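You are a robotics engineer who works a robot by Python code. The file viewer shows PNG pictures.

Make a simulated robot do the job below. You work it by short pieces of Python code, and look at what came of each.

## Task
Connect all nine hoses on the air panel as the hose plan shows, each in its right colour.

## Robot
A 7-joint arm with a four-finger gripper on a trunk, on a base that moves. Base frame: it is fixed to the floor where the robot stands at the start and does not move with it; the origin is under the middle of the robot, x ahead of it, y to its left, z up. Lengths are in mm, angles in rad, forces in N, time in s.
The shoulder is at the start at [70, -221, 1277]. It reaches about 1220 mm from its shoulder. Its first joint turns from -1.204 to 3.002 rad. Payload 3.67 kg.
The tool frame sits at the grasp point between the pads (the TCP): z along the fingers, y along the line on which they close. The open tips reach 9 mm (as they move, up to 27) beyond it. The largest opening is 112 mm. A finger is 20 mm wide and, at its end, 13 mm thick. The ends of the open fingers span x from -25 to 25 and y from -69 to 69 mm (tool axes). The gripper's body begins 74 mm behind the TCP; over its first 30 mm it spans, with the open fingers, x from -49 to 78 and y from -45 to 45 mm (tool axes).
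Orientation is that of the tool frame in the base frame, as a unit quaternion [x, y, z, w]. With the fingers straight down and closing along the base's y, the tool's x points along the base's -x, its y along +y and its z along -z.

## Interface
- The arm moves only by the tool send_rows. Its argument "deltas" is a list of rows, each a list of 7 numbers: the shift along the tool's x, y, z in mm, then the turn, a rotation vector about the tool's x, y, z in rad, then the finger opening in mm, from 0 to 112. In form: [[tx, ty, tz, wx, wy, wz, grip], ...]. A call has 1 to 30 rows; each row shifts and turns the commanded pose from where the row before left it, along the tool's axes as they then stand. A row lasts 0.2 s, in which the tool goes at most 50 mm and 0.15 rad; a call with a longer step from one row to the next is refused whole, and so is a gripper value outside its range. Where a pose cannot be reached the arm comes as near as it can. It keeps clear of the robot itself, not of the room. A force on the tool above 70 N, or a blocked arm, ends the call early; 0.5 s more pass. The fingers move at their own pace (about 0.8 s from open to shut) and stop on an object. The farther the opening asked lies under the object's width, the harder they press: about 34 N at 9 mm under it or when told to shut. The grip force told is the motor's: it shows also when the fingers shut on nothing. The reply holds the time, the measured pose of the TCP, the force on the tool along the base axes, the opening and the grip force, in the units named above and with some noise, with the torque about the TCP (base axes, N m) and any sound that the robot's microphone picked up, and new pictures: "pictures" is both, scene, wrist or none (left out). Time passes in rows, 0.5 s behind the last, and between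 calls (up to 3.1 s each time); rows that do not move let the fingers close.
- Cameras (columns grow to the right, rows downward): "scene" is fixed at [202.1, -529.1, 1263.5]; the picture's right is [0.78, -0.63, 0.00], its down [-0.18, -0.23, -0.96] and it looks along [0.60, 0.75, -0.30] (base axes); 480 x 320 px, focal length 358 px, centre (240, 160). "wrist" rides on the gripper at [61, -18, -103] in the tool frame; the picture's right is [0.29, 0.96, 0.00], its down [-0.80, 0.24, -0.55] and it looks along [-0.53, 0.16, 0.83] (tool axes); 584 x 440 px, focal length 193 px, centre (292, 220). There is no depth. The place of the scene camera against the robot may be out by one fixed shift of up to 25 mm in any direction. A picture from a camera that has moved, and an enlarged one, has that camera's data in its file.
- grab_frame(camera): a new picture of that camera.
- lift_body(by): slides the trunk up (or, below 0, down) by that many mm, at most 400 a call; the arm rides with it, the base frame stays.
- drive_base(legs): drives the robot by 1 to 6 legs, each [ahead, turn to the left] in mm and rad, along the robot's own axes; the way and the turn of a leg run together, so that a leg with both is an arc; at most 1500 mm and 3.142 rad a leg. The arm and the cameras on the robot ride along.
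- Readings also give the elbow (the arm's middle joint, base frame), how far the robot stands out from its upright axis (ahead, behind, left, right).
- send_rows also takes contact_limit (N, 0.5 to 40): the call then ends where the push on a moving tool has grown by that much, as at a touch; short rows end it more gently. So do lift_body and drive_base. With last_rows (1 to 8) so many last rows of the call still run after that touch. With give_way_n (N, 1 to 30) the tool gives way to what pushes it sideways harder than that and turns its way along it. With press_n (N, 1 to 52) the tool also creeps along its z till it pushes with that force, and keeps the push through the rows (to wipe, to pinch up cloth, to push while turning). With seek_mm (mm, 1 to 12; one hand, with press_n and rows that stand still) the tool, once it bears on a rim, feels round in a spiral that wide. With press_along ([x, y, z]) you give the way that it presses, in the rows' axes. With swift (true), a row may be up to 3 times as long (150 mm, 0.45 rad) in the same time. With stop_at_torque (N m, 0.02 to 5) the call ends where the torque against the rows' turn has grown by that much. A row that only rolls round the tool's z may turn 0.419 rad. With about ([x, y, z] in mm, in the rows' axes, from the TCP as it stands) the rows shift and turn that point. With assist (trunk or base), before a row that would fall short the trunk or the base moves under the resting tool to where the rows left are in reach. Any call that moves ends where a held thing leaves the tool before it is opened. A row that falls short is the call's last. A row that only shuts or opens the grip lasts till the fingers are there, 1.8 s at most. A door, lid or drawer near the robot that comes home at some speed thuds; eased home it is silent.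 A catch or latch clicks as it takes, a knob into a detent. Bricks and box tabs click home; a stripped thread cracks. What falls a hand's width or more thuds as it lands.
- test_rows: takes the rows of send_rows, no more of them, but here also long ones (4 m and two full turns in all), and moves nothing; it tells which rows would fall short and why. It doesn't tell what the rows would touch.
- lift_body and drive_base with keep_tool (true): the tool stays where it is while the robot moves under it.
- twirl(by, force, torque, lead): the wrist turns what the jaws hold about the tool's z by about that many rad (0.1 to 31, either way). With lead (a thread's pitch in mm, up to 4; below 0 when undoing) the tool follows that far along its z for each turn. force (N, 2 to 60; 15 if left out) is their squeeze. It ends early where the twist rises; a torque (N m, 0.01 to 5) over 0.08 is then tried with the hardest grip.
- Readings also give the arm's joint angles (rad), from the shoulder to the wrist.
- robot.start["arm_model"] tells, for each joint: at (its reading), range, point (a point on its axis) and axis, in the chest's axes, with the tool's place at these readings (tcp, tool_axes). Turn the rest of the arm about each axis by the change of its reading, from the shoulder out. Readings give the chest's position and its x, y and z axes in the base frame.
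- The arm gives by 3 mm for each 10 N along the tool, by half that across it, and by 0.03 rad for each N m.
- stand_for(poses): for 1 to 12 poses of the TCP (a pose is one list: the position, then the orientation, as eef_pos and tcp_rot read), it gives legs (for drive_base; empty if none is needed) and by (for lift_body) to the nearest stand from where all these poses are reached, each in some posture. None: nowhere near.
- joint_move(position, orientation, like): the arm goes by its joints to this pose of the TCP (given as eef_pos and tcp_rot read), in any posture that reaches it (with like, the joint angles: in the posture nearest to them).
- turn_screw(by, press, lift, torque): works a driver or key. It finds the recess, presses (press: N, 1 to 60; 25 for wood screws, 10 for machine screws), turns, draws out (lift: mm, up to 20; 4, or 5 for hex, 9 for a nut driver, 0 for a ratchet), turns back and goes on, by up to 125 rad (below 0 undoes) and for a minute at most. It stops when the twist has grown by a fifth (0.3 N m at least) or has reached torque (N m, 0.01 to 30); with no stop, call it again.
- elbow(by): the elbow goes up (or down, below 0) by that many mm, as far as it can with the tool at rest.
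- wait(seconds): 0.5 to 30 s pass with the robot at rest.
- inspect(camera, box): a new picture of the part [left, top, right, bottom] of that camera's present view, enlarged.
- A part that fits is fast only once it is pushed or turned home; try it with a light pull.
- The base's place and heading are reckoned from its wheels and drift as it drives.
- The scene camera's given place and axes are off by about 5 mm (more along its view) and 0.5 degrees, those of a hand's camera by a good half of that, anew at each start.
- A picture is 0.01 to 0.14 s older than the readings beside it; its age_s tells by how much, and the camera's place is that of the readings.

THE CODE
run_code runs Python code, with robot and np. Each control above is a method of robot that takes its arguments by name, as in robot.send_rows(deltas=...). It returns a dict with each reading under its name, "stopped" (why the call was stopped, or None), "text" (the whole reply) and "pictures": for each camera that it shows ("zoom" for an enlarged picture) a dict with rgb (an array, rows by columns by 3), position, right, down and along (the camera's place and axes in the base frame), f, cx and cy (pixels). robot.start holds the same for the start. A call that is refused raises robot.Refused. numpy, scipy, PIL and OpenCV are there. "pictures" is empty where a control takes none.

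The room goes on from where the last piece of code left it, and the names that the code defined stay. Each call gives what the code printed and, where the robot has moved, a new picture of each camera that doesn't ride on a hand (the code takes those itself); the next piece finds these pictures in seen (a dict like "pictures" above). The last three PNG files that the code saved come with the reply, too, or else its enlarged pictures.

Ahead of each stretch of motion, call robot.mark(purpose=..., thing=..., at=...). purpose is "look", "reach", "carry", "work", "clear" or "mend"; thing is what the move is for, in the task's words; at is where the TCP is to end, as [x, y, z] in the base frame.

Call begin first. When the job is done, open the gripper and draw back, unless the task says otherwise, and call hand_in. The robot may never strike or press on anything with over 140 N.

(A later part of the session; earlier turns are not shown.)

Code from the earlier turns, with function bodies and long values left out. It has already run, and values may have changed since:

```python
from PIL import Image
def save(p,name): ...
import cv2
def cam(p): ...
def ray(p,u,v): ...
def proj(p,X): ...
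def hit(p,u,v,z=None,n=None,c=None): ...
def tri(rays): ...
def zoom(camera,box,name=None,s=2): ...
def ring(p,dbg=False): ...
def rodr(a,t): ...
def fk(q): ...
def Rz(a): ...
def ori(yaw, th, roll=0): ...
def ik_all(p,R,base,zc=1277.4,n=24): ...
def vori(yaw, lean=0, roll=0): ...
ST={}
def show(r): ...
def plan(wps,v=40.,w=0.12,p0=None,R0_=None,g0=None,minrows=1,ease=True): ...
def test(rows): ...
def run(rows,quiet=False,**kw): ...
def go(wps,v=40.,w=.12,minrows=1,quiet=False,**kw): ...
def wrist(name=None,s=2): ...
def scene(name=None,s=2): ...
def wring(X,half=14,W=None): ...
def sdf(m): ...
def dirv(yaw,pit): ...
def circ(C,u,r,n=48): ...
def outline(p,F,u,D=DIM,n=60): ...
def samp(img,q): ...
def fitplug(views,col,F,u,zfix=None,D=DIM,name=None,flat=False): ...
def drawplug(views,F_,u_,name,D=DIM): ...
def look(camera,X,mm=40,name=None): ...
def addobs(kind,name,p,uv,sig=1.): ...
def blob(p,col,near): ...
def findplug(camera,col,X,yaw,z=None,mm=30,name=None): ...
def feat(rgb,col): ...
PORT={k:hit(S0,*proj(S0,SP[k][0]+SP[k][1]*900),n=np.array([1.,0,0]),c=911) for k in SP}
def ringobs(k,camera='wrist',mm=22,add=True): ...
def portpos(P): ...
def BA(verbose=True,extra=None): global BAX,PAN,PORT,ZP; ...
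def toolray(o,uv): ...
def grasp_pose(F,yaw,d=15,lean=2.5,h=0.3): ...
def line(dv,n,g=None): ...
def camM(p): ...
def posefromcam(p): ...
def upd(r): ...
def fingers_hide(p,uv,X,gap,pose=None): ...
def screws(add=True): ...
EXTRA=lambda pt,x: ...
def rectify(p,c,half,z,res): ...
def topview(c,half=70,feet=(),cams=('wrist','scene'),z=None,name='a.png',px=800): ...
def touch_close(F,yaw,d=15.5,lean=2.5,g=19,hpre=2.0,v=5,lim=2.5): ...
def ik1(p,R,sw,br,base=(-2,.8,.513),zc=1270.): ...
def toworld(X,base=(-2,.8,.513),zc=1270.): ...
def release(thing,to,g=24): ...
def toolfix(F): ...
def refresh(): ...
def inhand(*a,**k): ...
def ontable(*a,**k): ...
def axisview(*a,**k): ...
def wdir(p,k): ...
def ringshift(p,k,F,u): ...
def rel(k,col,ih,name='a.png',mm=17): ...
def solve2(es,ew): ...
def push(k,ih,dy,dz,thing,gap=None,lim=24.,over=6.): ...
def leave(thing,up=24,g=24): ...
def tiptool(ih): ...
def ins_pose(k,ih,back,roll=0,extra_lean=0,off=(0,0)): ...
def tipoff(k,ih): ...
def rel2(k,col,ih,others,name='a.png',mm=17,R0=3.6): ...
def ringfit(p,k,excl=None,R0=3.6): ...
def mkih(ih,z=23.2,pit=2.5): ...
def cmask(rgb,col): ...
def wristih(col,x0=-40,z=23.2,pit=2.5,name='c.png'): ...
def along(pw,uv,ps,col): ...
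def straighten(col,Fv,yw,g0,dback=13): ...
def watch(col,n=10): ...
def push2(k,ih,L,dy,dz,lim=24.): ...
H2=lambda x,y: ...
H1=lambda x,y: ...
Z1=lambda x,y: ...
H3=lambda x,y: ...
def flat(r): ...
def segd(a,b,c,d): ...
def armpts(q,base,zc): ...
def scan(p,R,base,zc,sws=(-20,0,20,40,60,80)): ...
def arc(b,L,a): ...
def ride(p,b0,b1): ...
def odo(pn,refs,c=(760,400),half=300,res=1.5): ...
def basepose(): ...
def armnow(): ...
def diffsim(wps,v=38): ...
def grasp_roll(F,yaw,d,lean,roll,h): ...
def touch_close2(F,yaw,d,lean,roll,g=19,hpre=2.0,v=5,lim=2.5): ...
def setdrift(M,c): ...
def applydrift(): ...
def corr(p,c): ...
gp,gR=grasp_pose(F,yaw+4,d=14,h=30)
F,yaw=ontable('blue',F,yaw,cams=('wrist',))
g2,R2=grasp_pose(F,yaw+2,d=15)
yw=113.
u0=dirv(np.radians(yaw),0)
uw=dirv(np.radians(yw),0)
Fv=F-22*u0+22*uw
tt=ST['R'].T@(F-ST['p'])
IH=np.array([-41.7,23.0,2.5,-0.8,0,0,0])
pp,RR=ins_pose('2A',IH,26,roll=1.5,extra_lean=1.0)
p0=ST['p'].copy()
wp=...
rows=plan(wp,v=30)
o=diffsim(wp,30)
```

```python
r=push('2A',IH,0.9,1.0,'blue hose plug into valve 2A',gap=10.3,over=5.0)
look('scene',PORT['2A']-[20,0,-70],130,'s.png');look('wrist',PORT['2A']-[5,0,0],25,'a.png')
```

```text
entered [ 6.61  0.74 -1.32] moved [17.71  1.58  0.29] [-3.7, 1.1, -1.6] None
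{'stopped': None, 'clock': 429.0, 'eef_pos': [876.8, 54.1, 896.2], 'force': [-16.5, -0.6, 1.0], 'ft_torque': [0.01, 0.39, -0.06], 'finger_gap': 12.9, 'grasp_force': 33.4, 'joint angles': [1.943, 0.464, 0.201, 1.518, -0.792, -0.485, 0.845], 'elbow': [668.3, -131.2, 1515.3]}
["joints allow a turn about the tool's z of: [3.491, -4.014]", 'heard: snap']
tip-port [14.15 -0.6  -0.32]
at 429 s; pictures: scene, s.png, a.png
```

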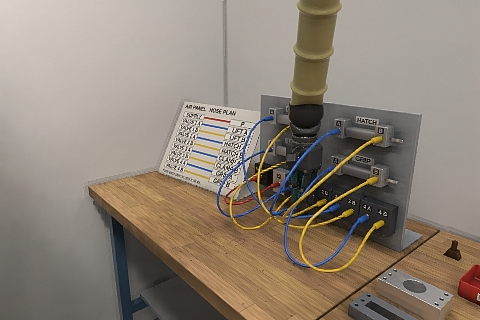

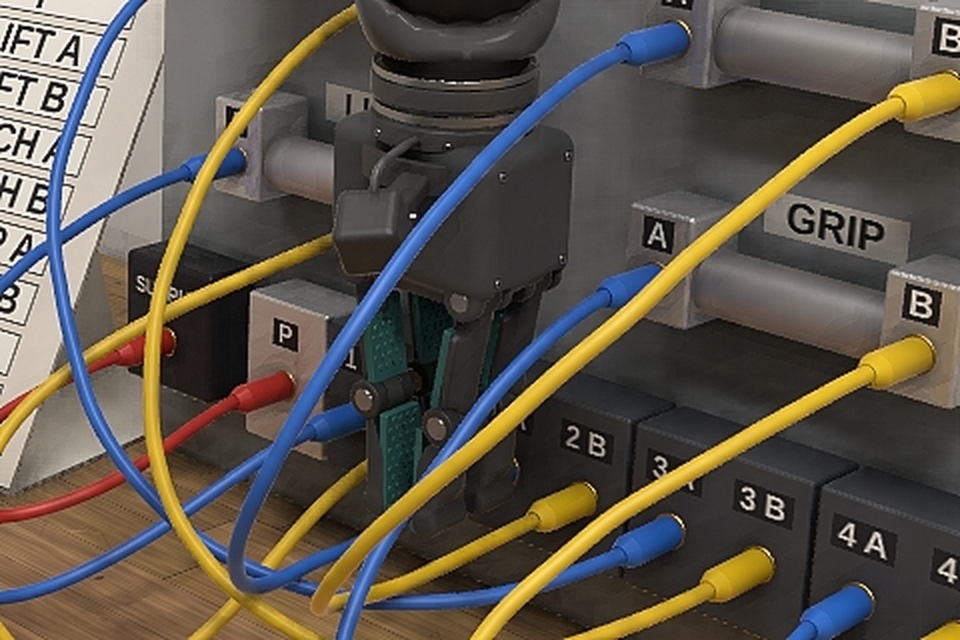

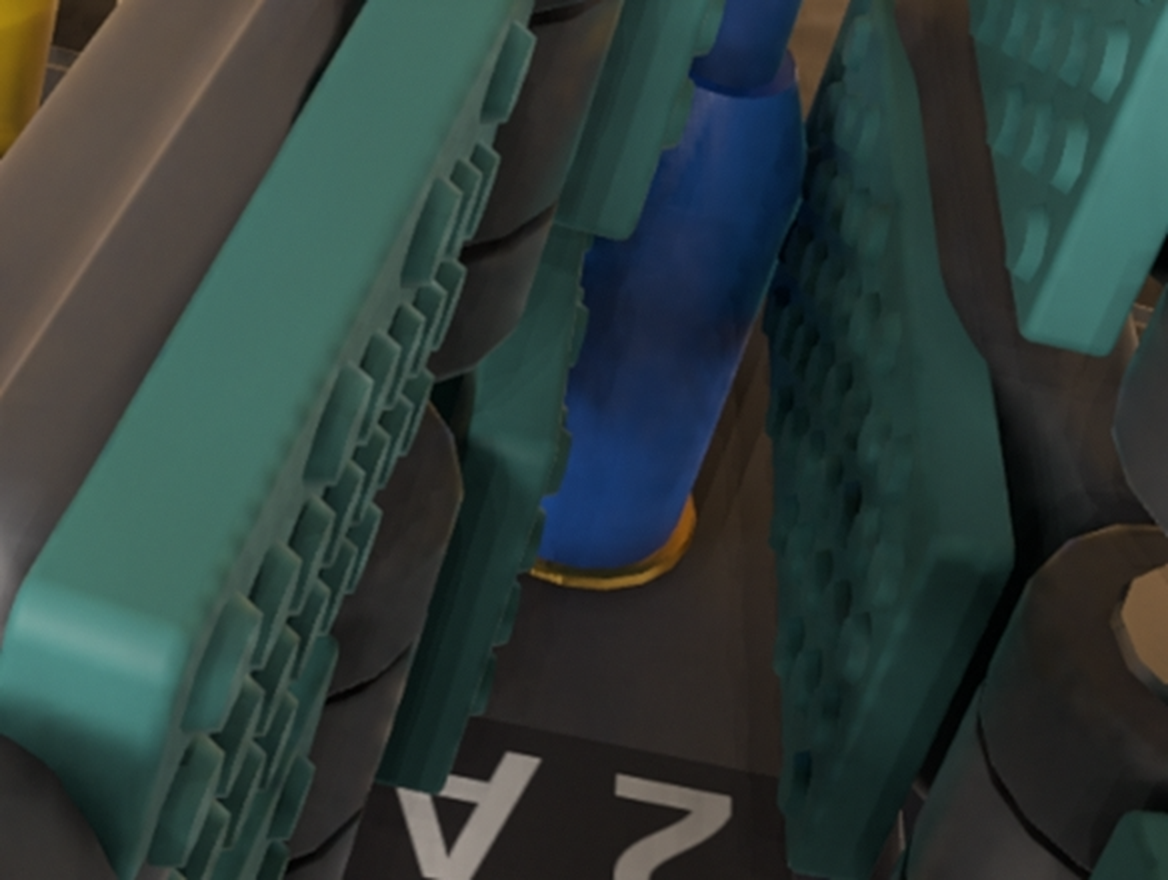

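```python
w0=leave('blue hose at valve 2A',up=12,g=21)
end=np.array([680,45,1240.]);Rr=vori(1.3,3.5,1)
wp=[(w0[0]+[-5,0,0],None,21),((853,55,940),Rr,21),((850,54,1010),Rr,21),((842,53,1120),Rr,24),((780,50,1205),vori(0,6),60),(end,vori(-8,10),100)]
test(plan(wp,v=36));o=diffsim(wp,36)
robot.mark(purpose='clear',thing='air panel',at=end.tolist())
r=go(wp,v=36)
look('scene',[900,20,960],235,'s.png');wrist('w.png',3)
```

```text
every row is in reach
end q [ 2.76  0.27  0.03  2.19 -0.75 -0.54  1.22] min forearm clearance 110 min joint margin 0.21 q6 range [-0.68 -0.45]
{'stopped': None, 'clock': 433.4, 'eef_pos': [677.8, 42.9, 1239.0], 'force': [0.0, 0.0, 0.4], 'ft_torque': [0.0, 0.0, 0.02], 'finger_gap': 100.1, 'grasp_force': 0.0, 'joint angles': [2.763, 0.264, 0.028, 2.197, -0.749, -0.524, 1.218], 'elbow': [421.8, -164.2, 1830.9]}
["joints allow a turn about the tool's z of: [2.967, -4.712]"]
pos err [-0.8  -1.23 -1.28] rot err [ 0.09 -0.41  0.04]
at 433 s; pictures: scene, s.png, w.png
```

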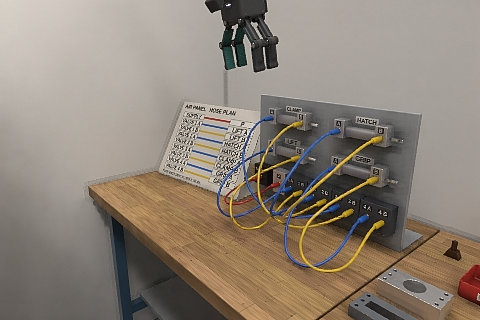

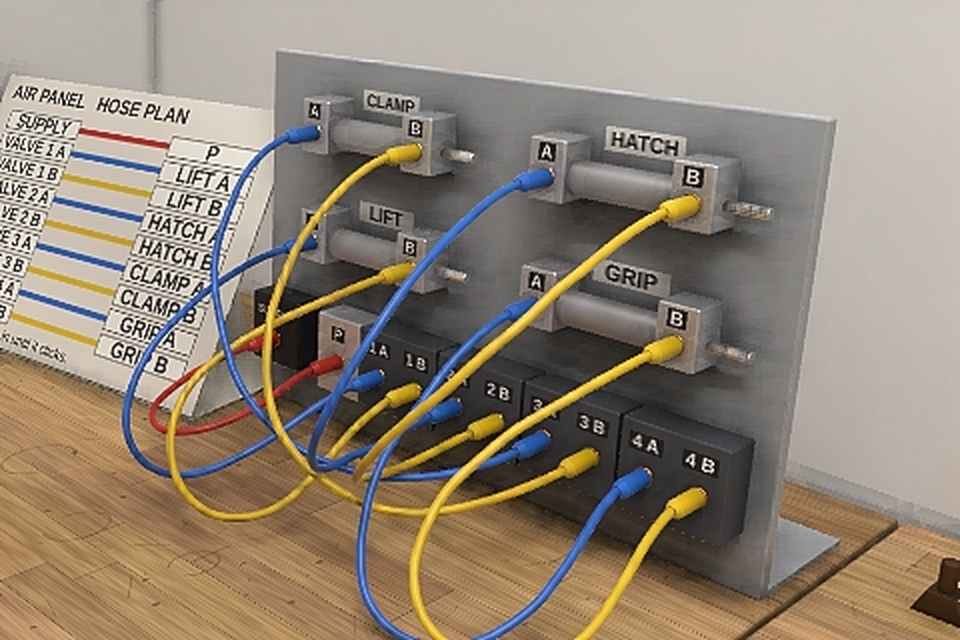

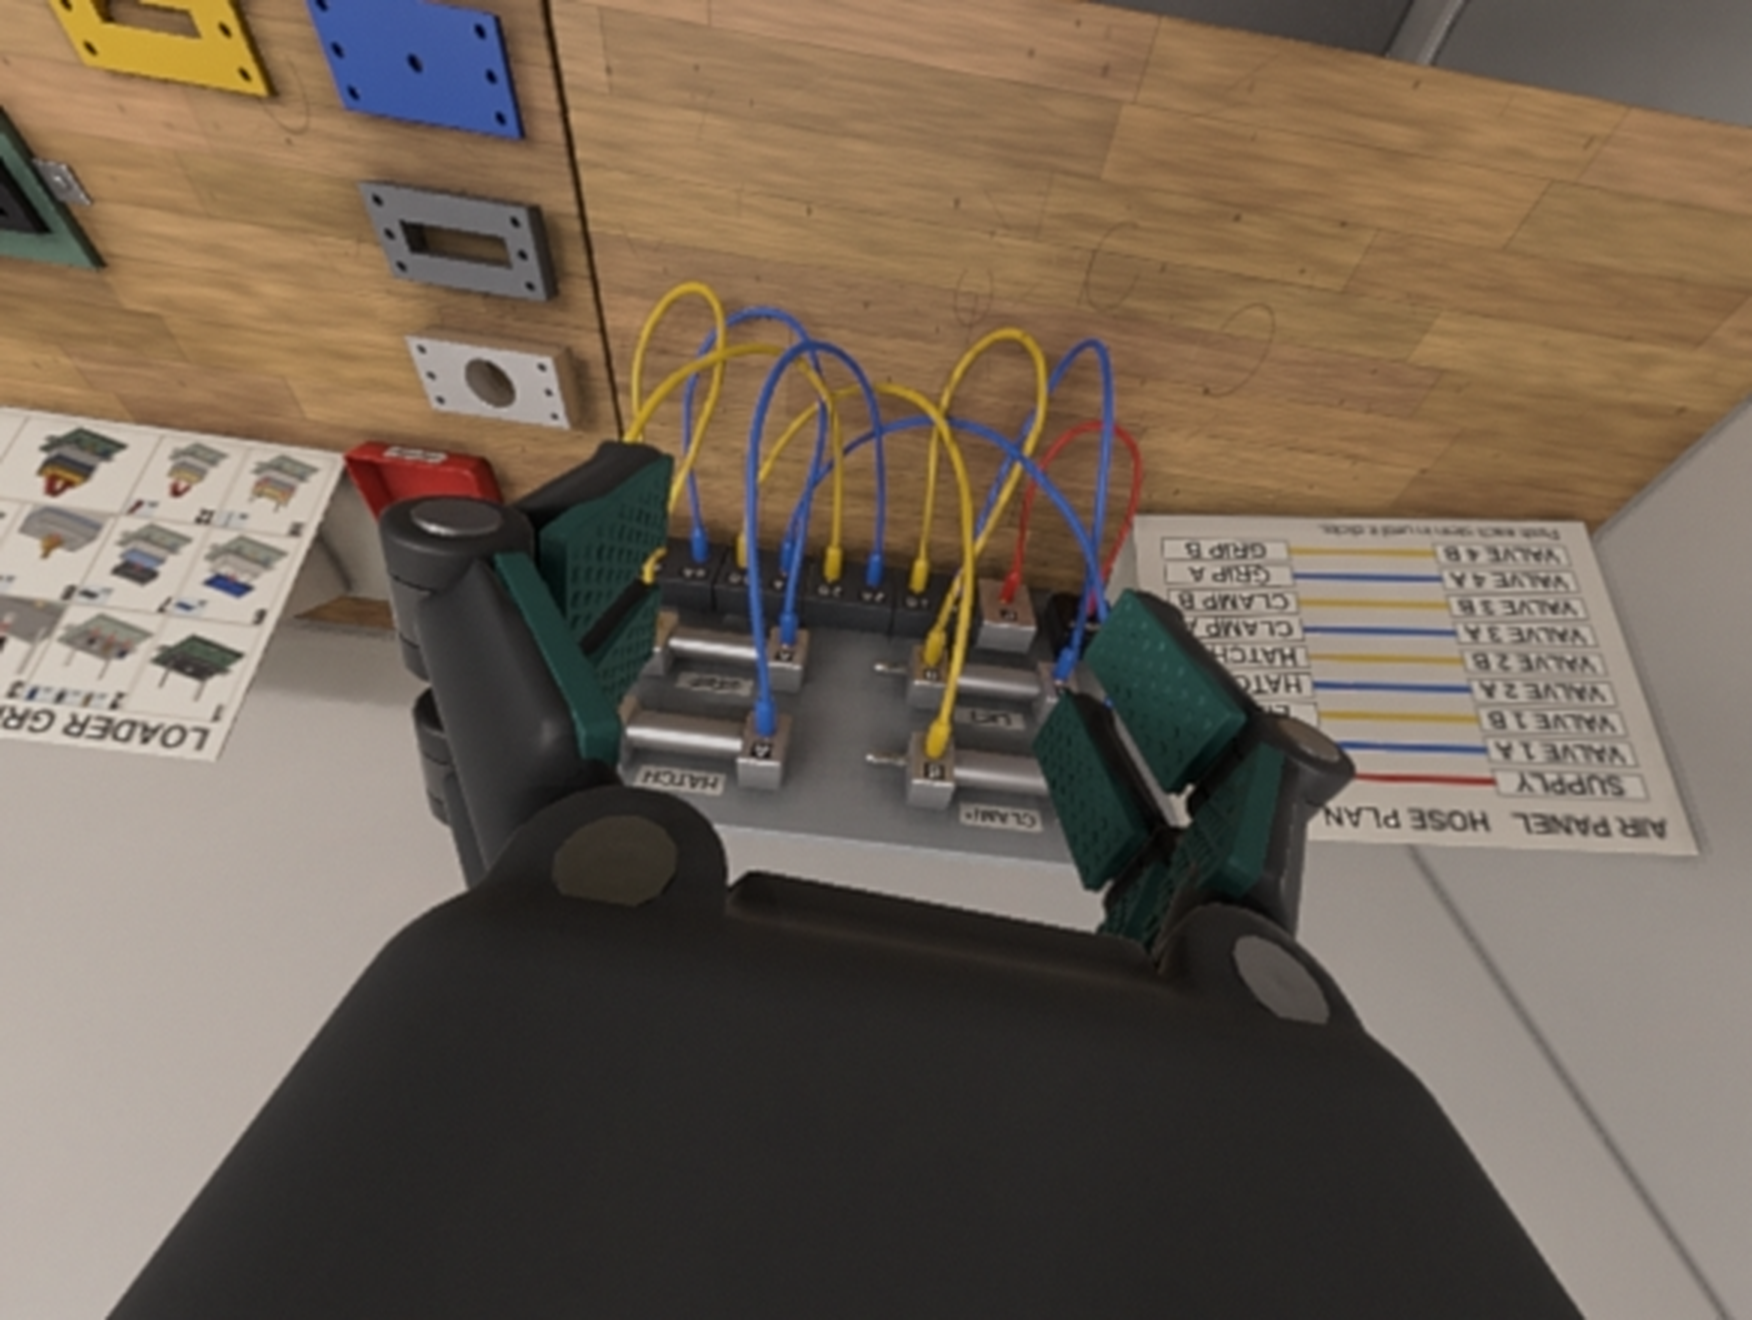

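```python
n=dirv(PAN[3]/1000,0);tiles=[]
for k in ['SUP','P','1A','LA','1B','LB','2A','HA','2B','HB','3A','CA','3B','CB','4A','GA','4B','GB']:
    p=look('scene',PORT[k]-n*14,20);im=cv2.resize(p['rgb'],(312,208),interpolation=cv2.INTER_AREA);im=(255*np.clip(im/220.,0,1)**.75).astype(np.uint8);s=312/p['rgb'].shape[1]
    for q in np.vstack([proj(p,circ(PORT[k]-n*32,n,4.2,12))]): cv2.circle(im,(int(q[0]*s),int(q[1]*s)),1,(0,255,0),-1)
    cv2.putText(im,k,(4,18),0,.6,(255,255,255),2);tiles.append(im)
Image.fromarray(np.vstack([np.hstack(tiles[i:i+6]) for i in(0,6,12)])).save('a.png')
zoom('wrist',[372,160,572,300],'b.png')
a=robot.start['pictures']['scene']['rgb'];b=scene()['rgb']
Image.fromarray(np.hstack([a,b])).resize((1920,640),Image.LANCZOS).save('c.png')
```

```text
at 433 s; pictures: a.png, b.png, c.png
```

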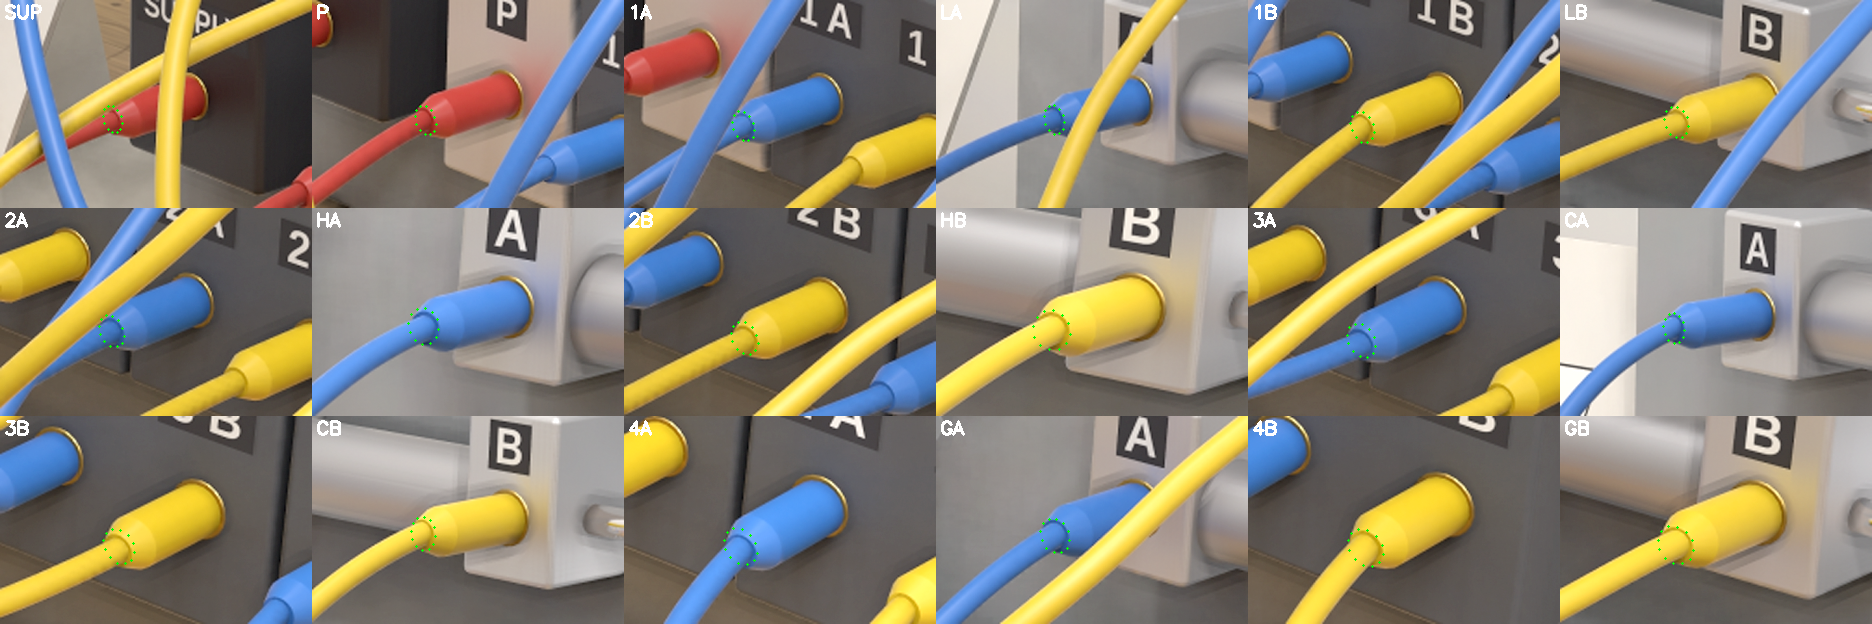

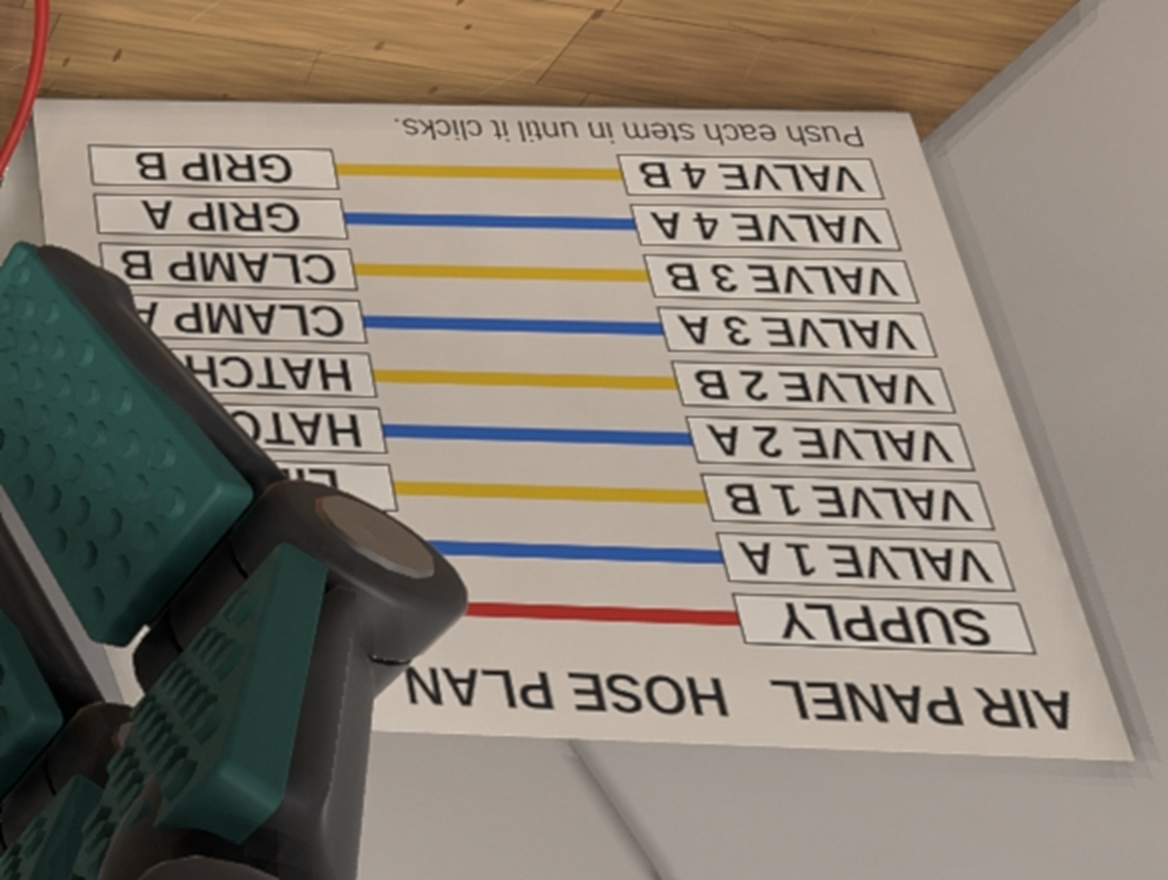

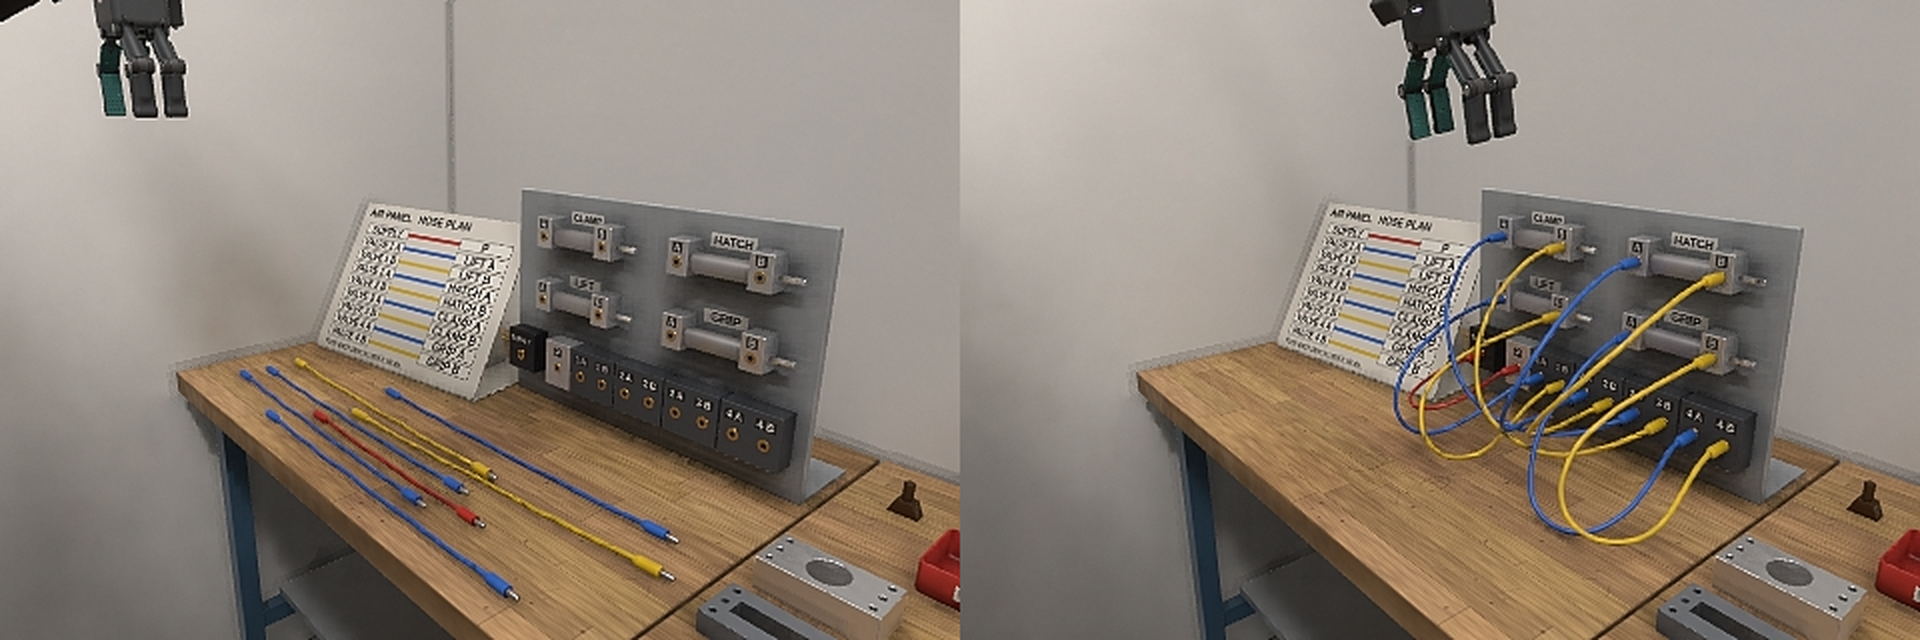

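Request:
hand_in()

```text
Handed in.
```

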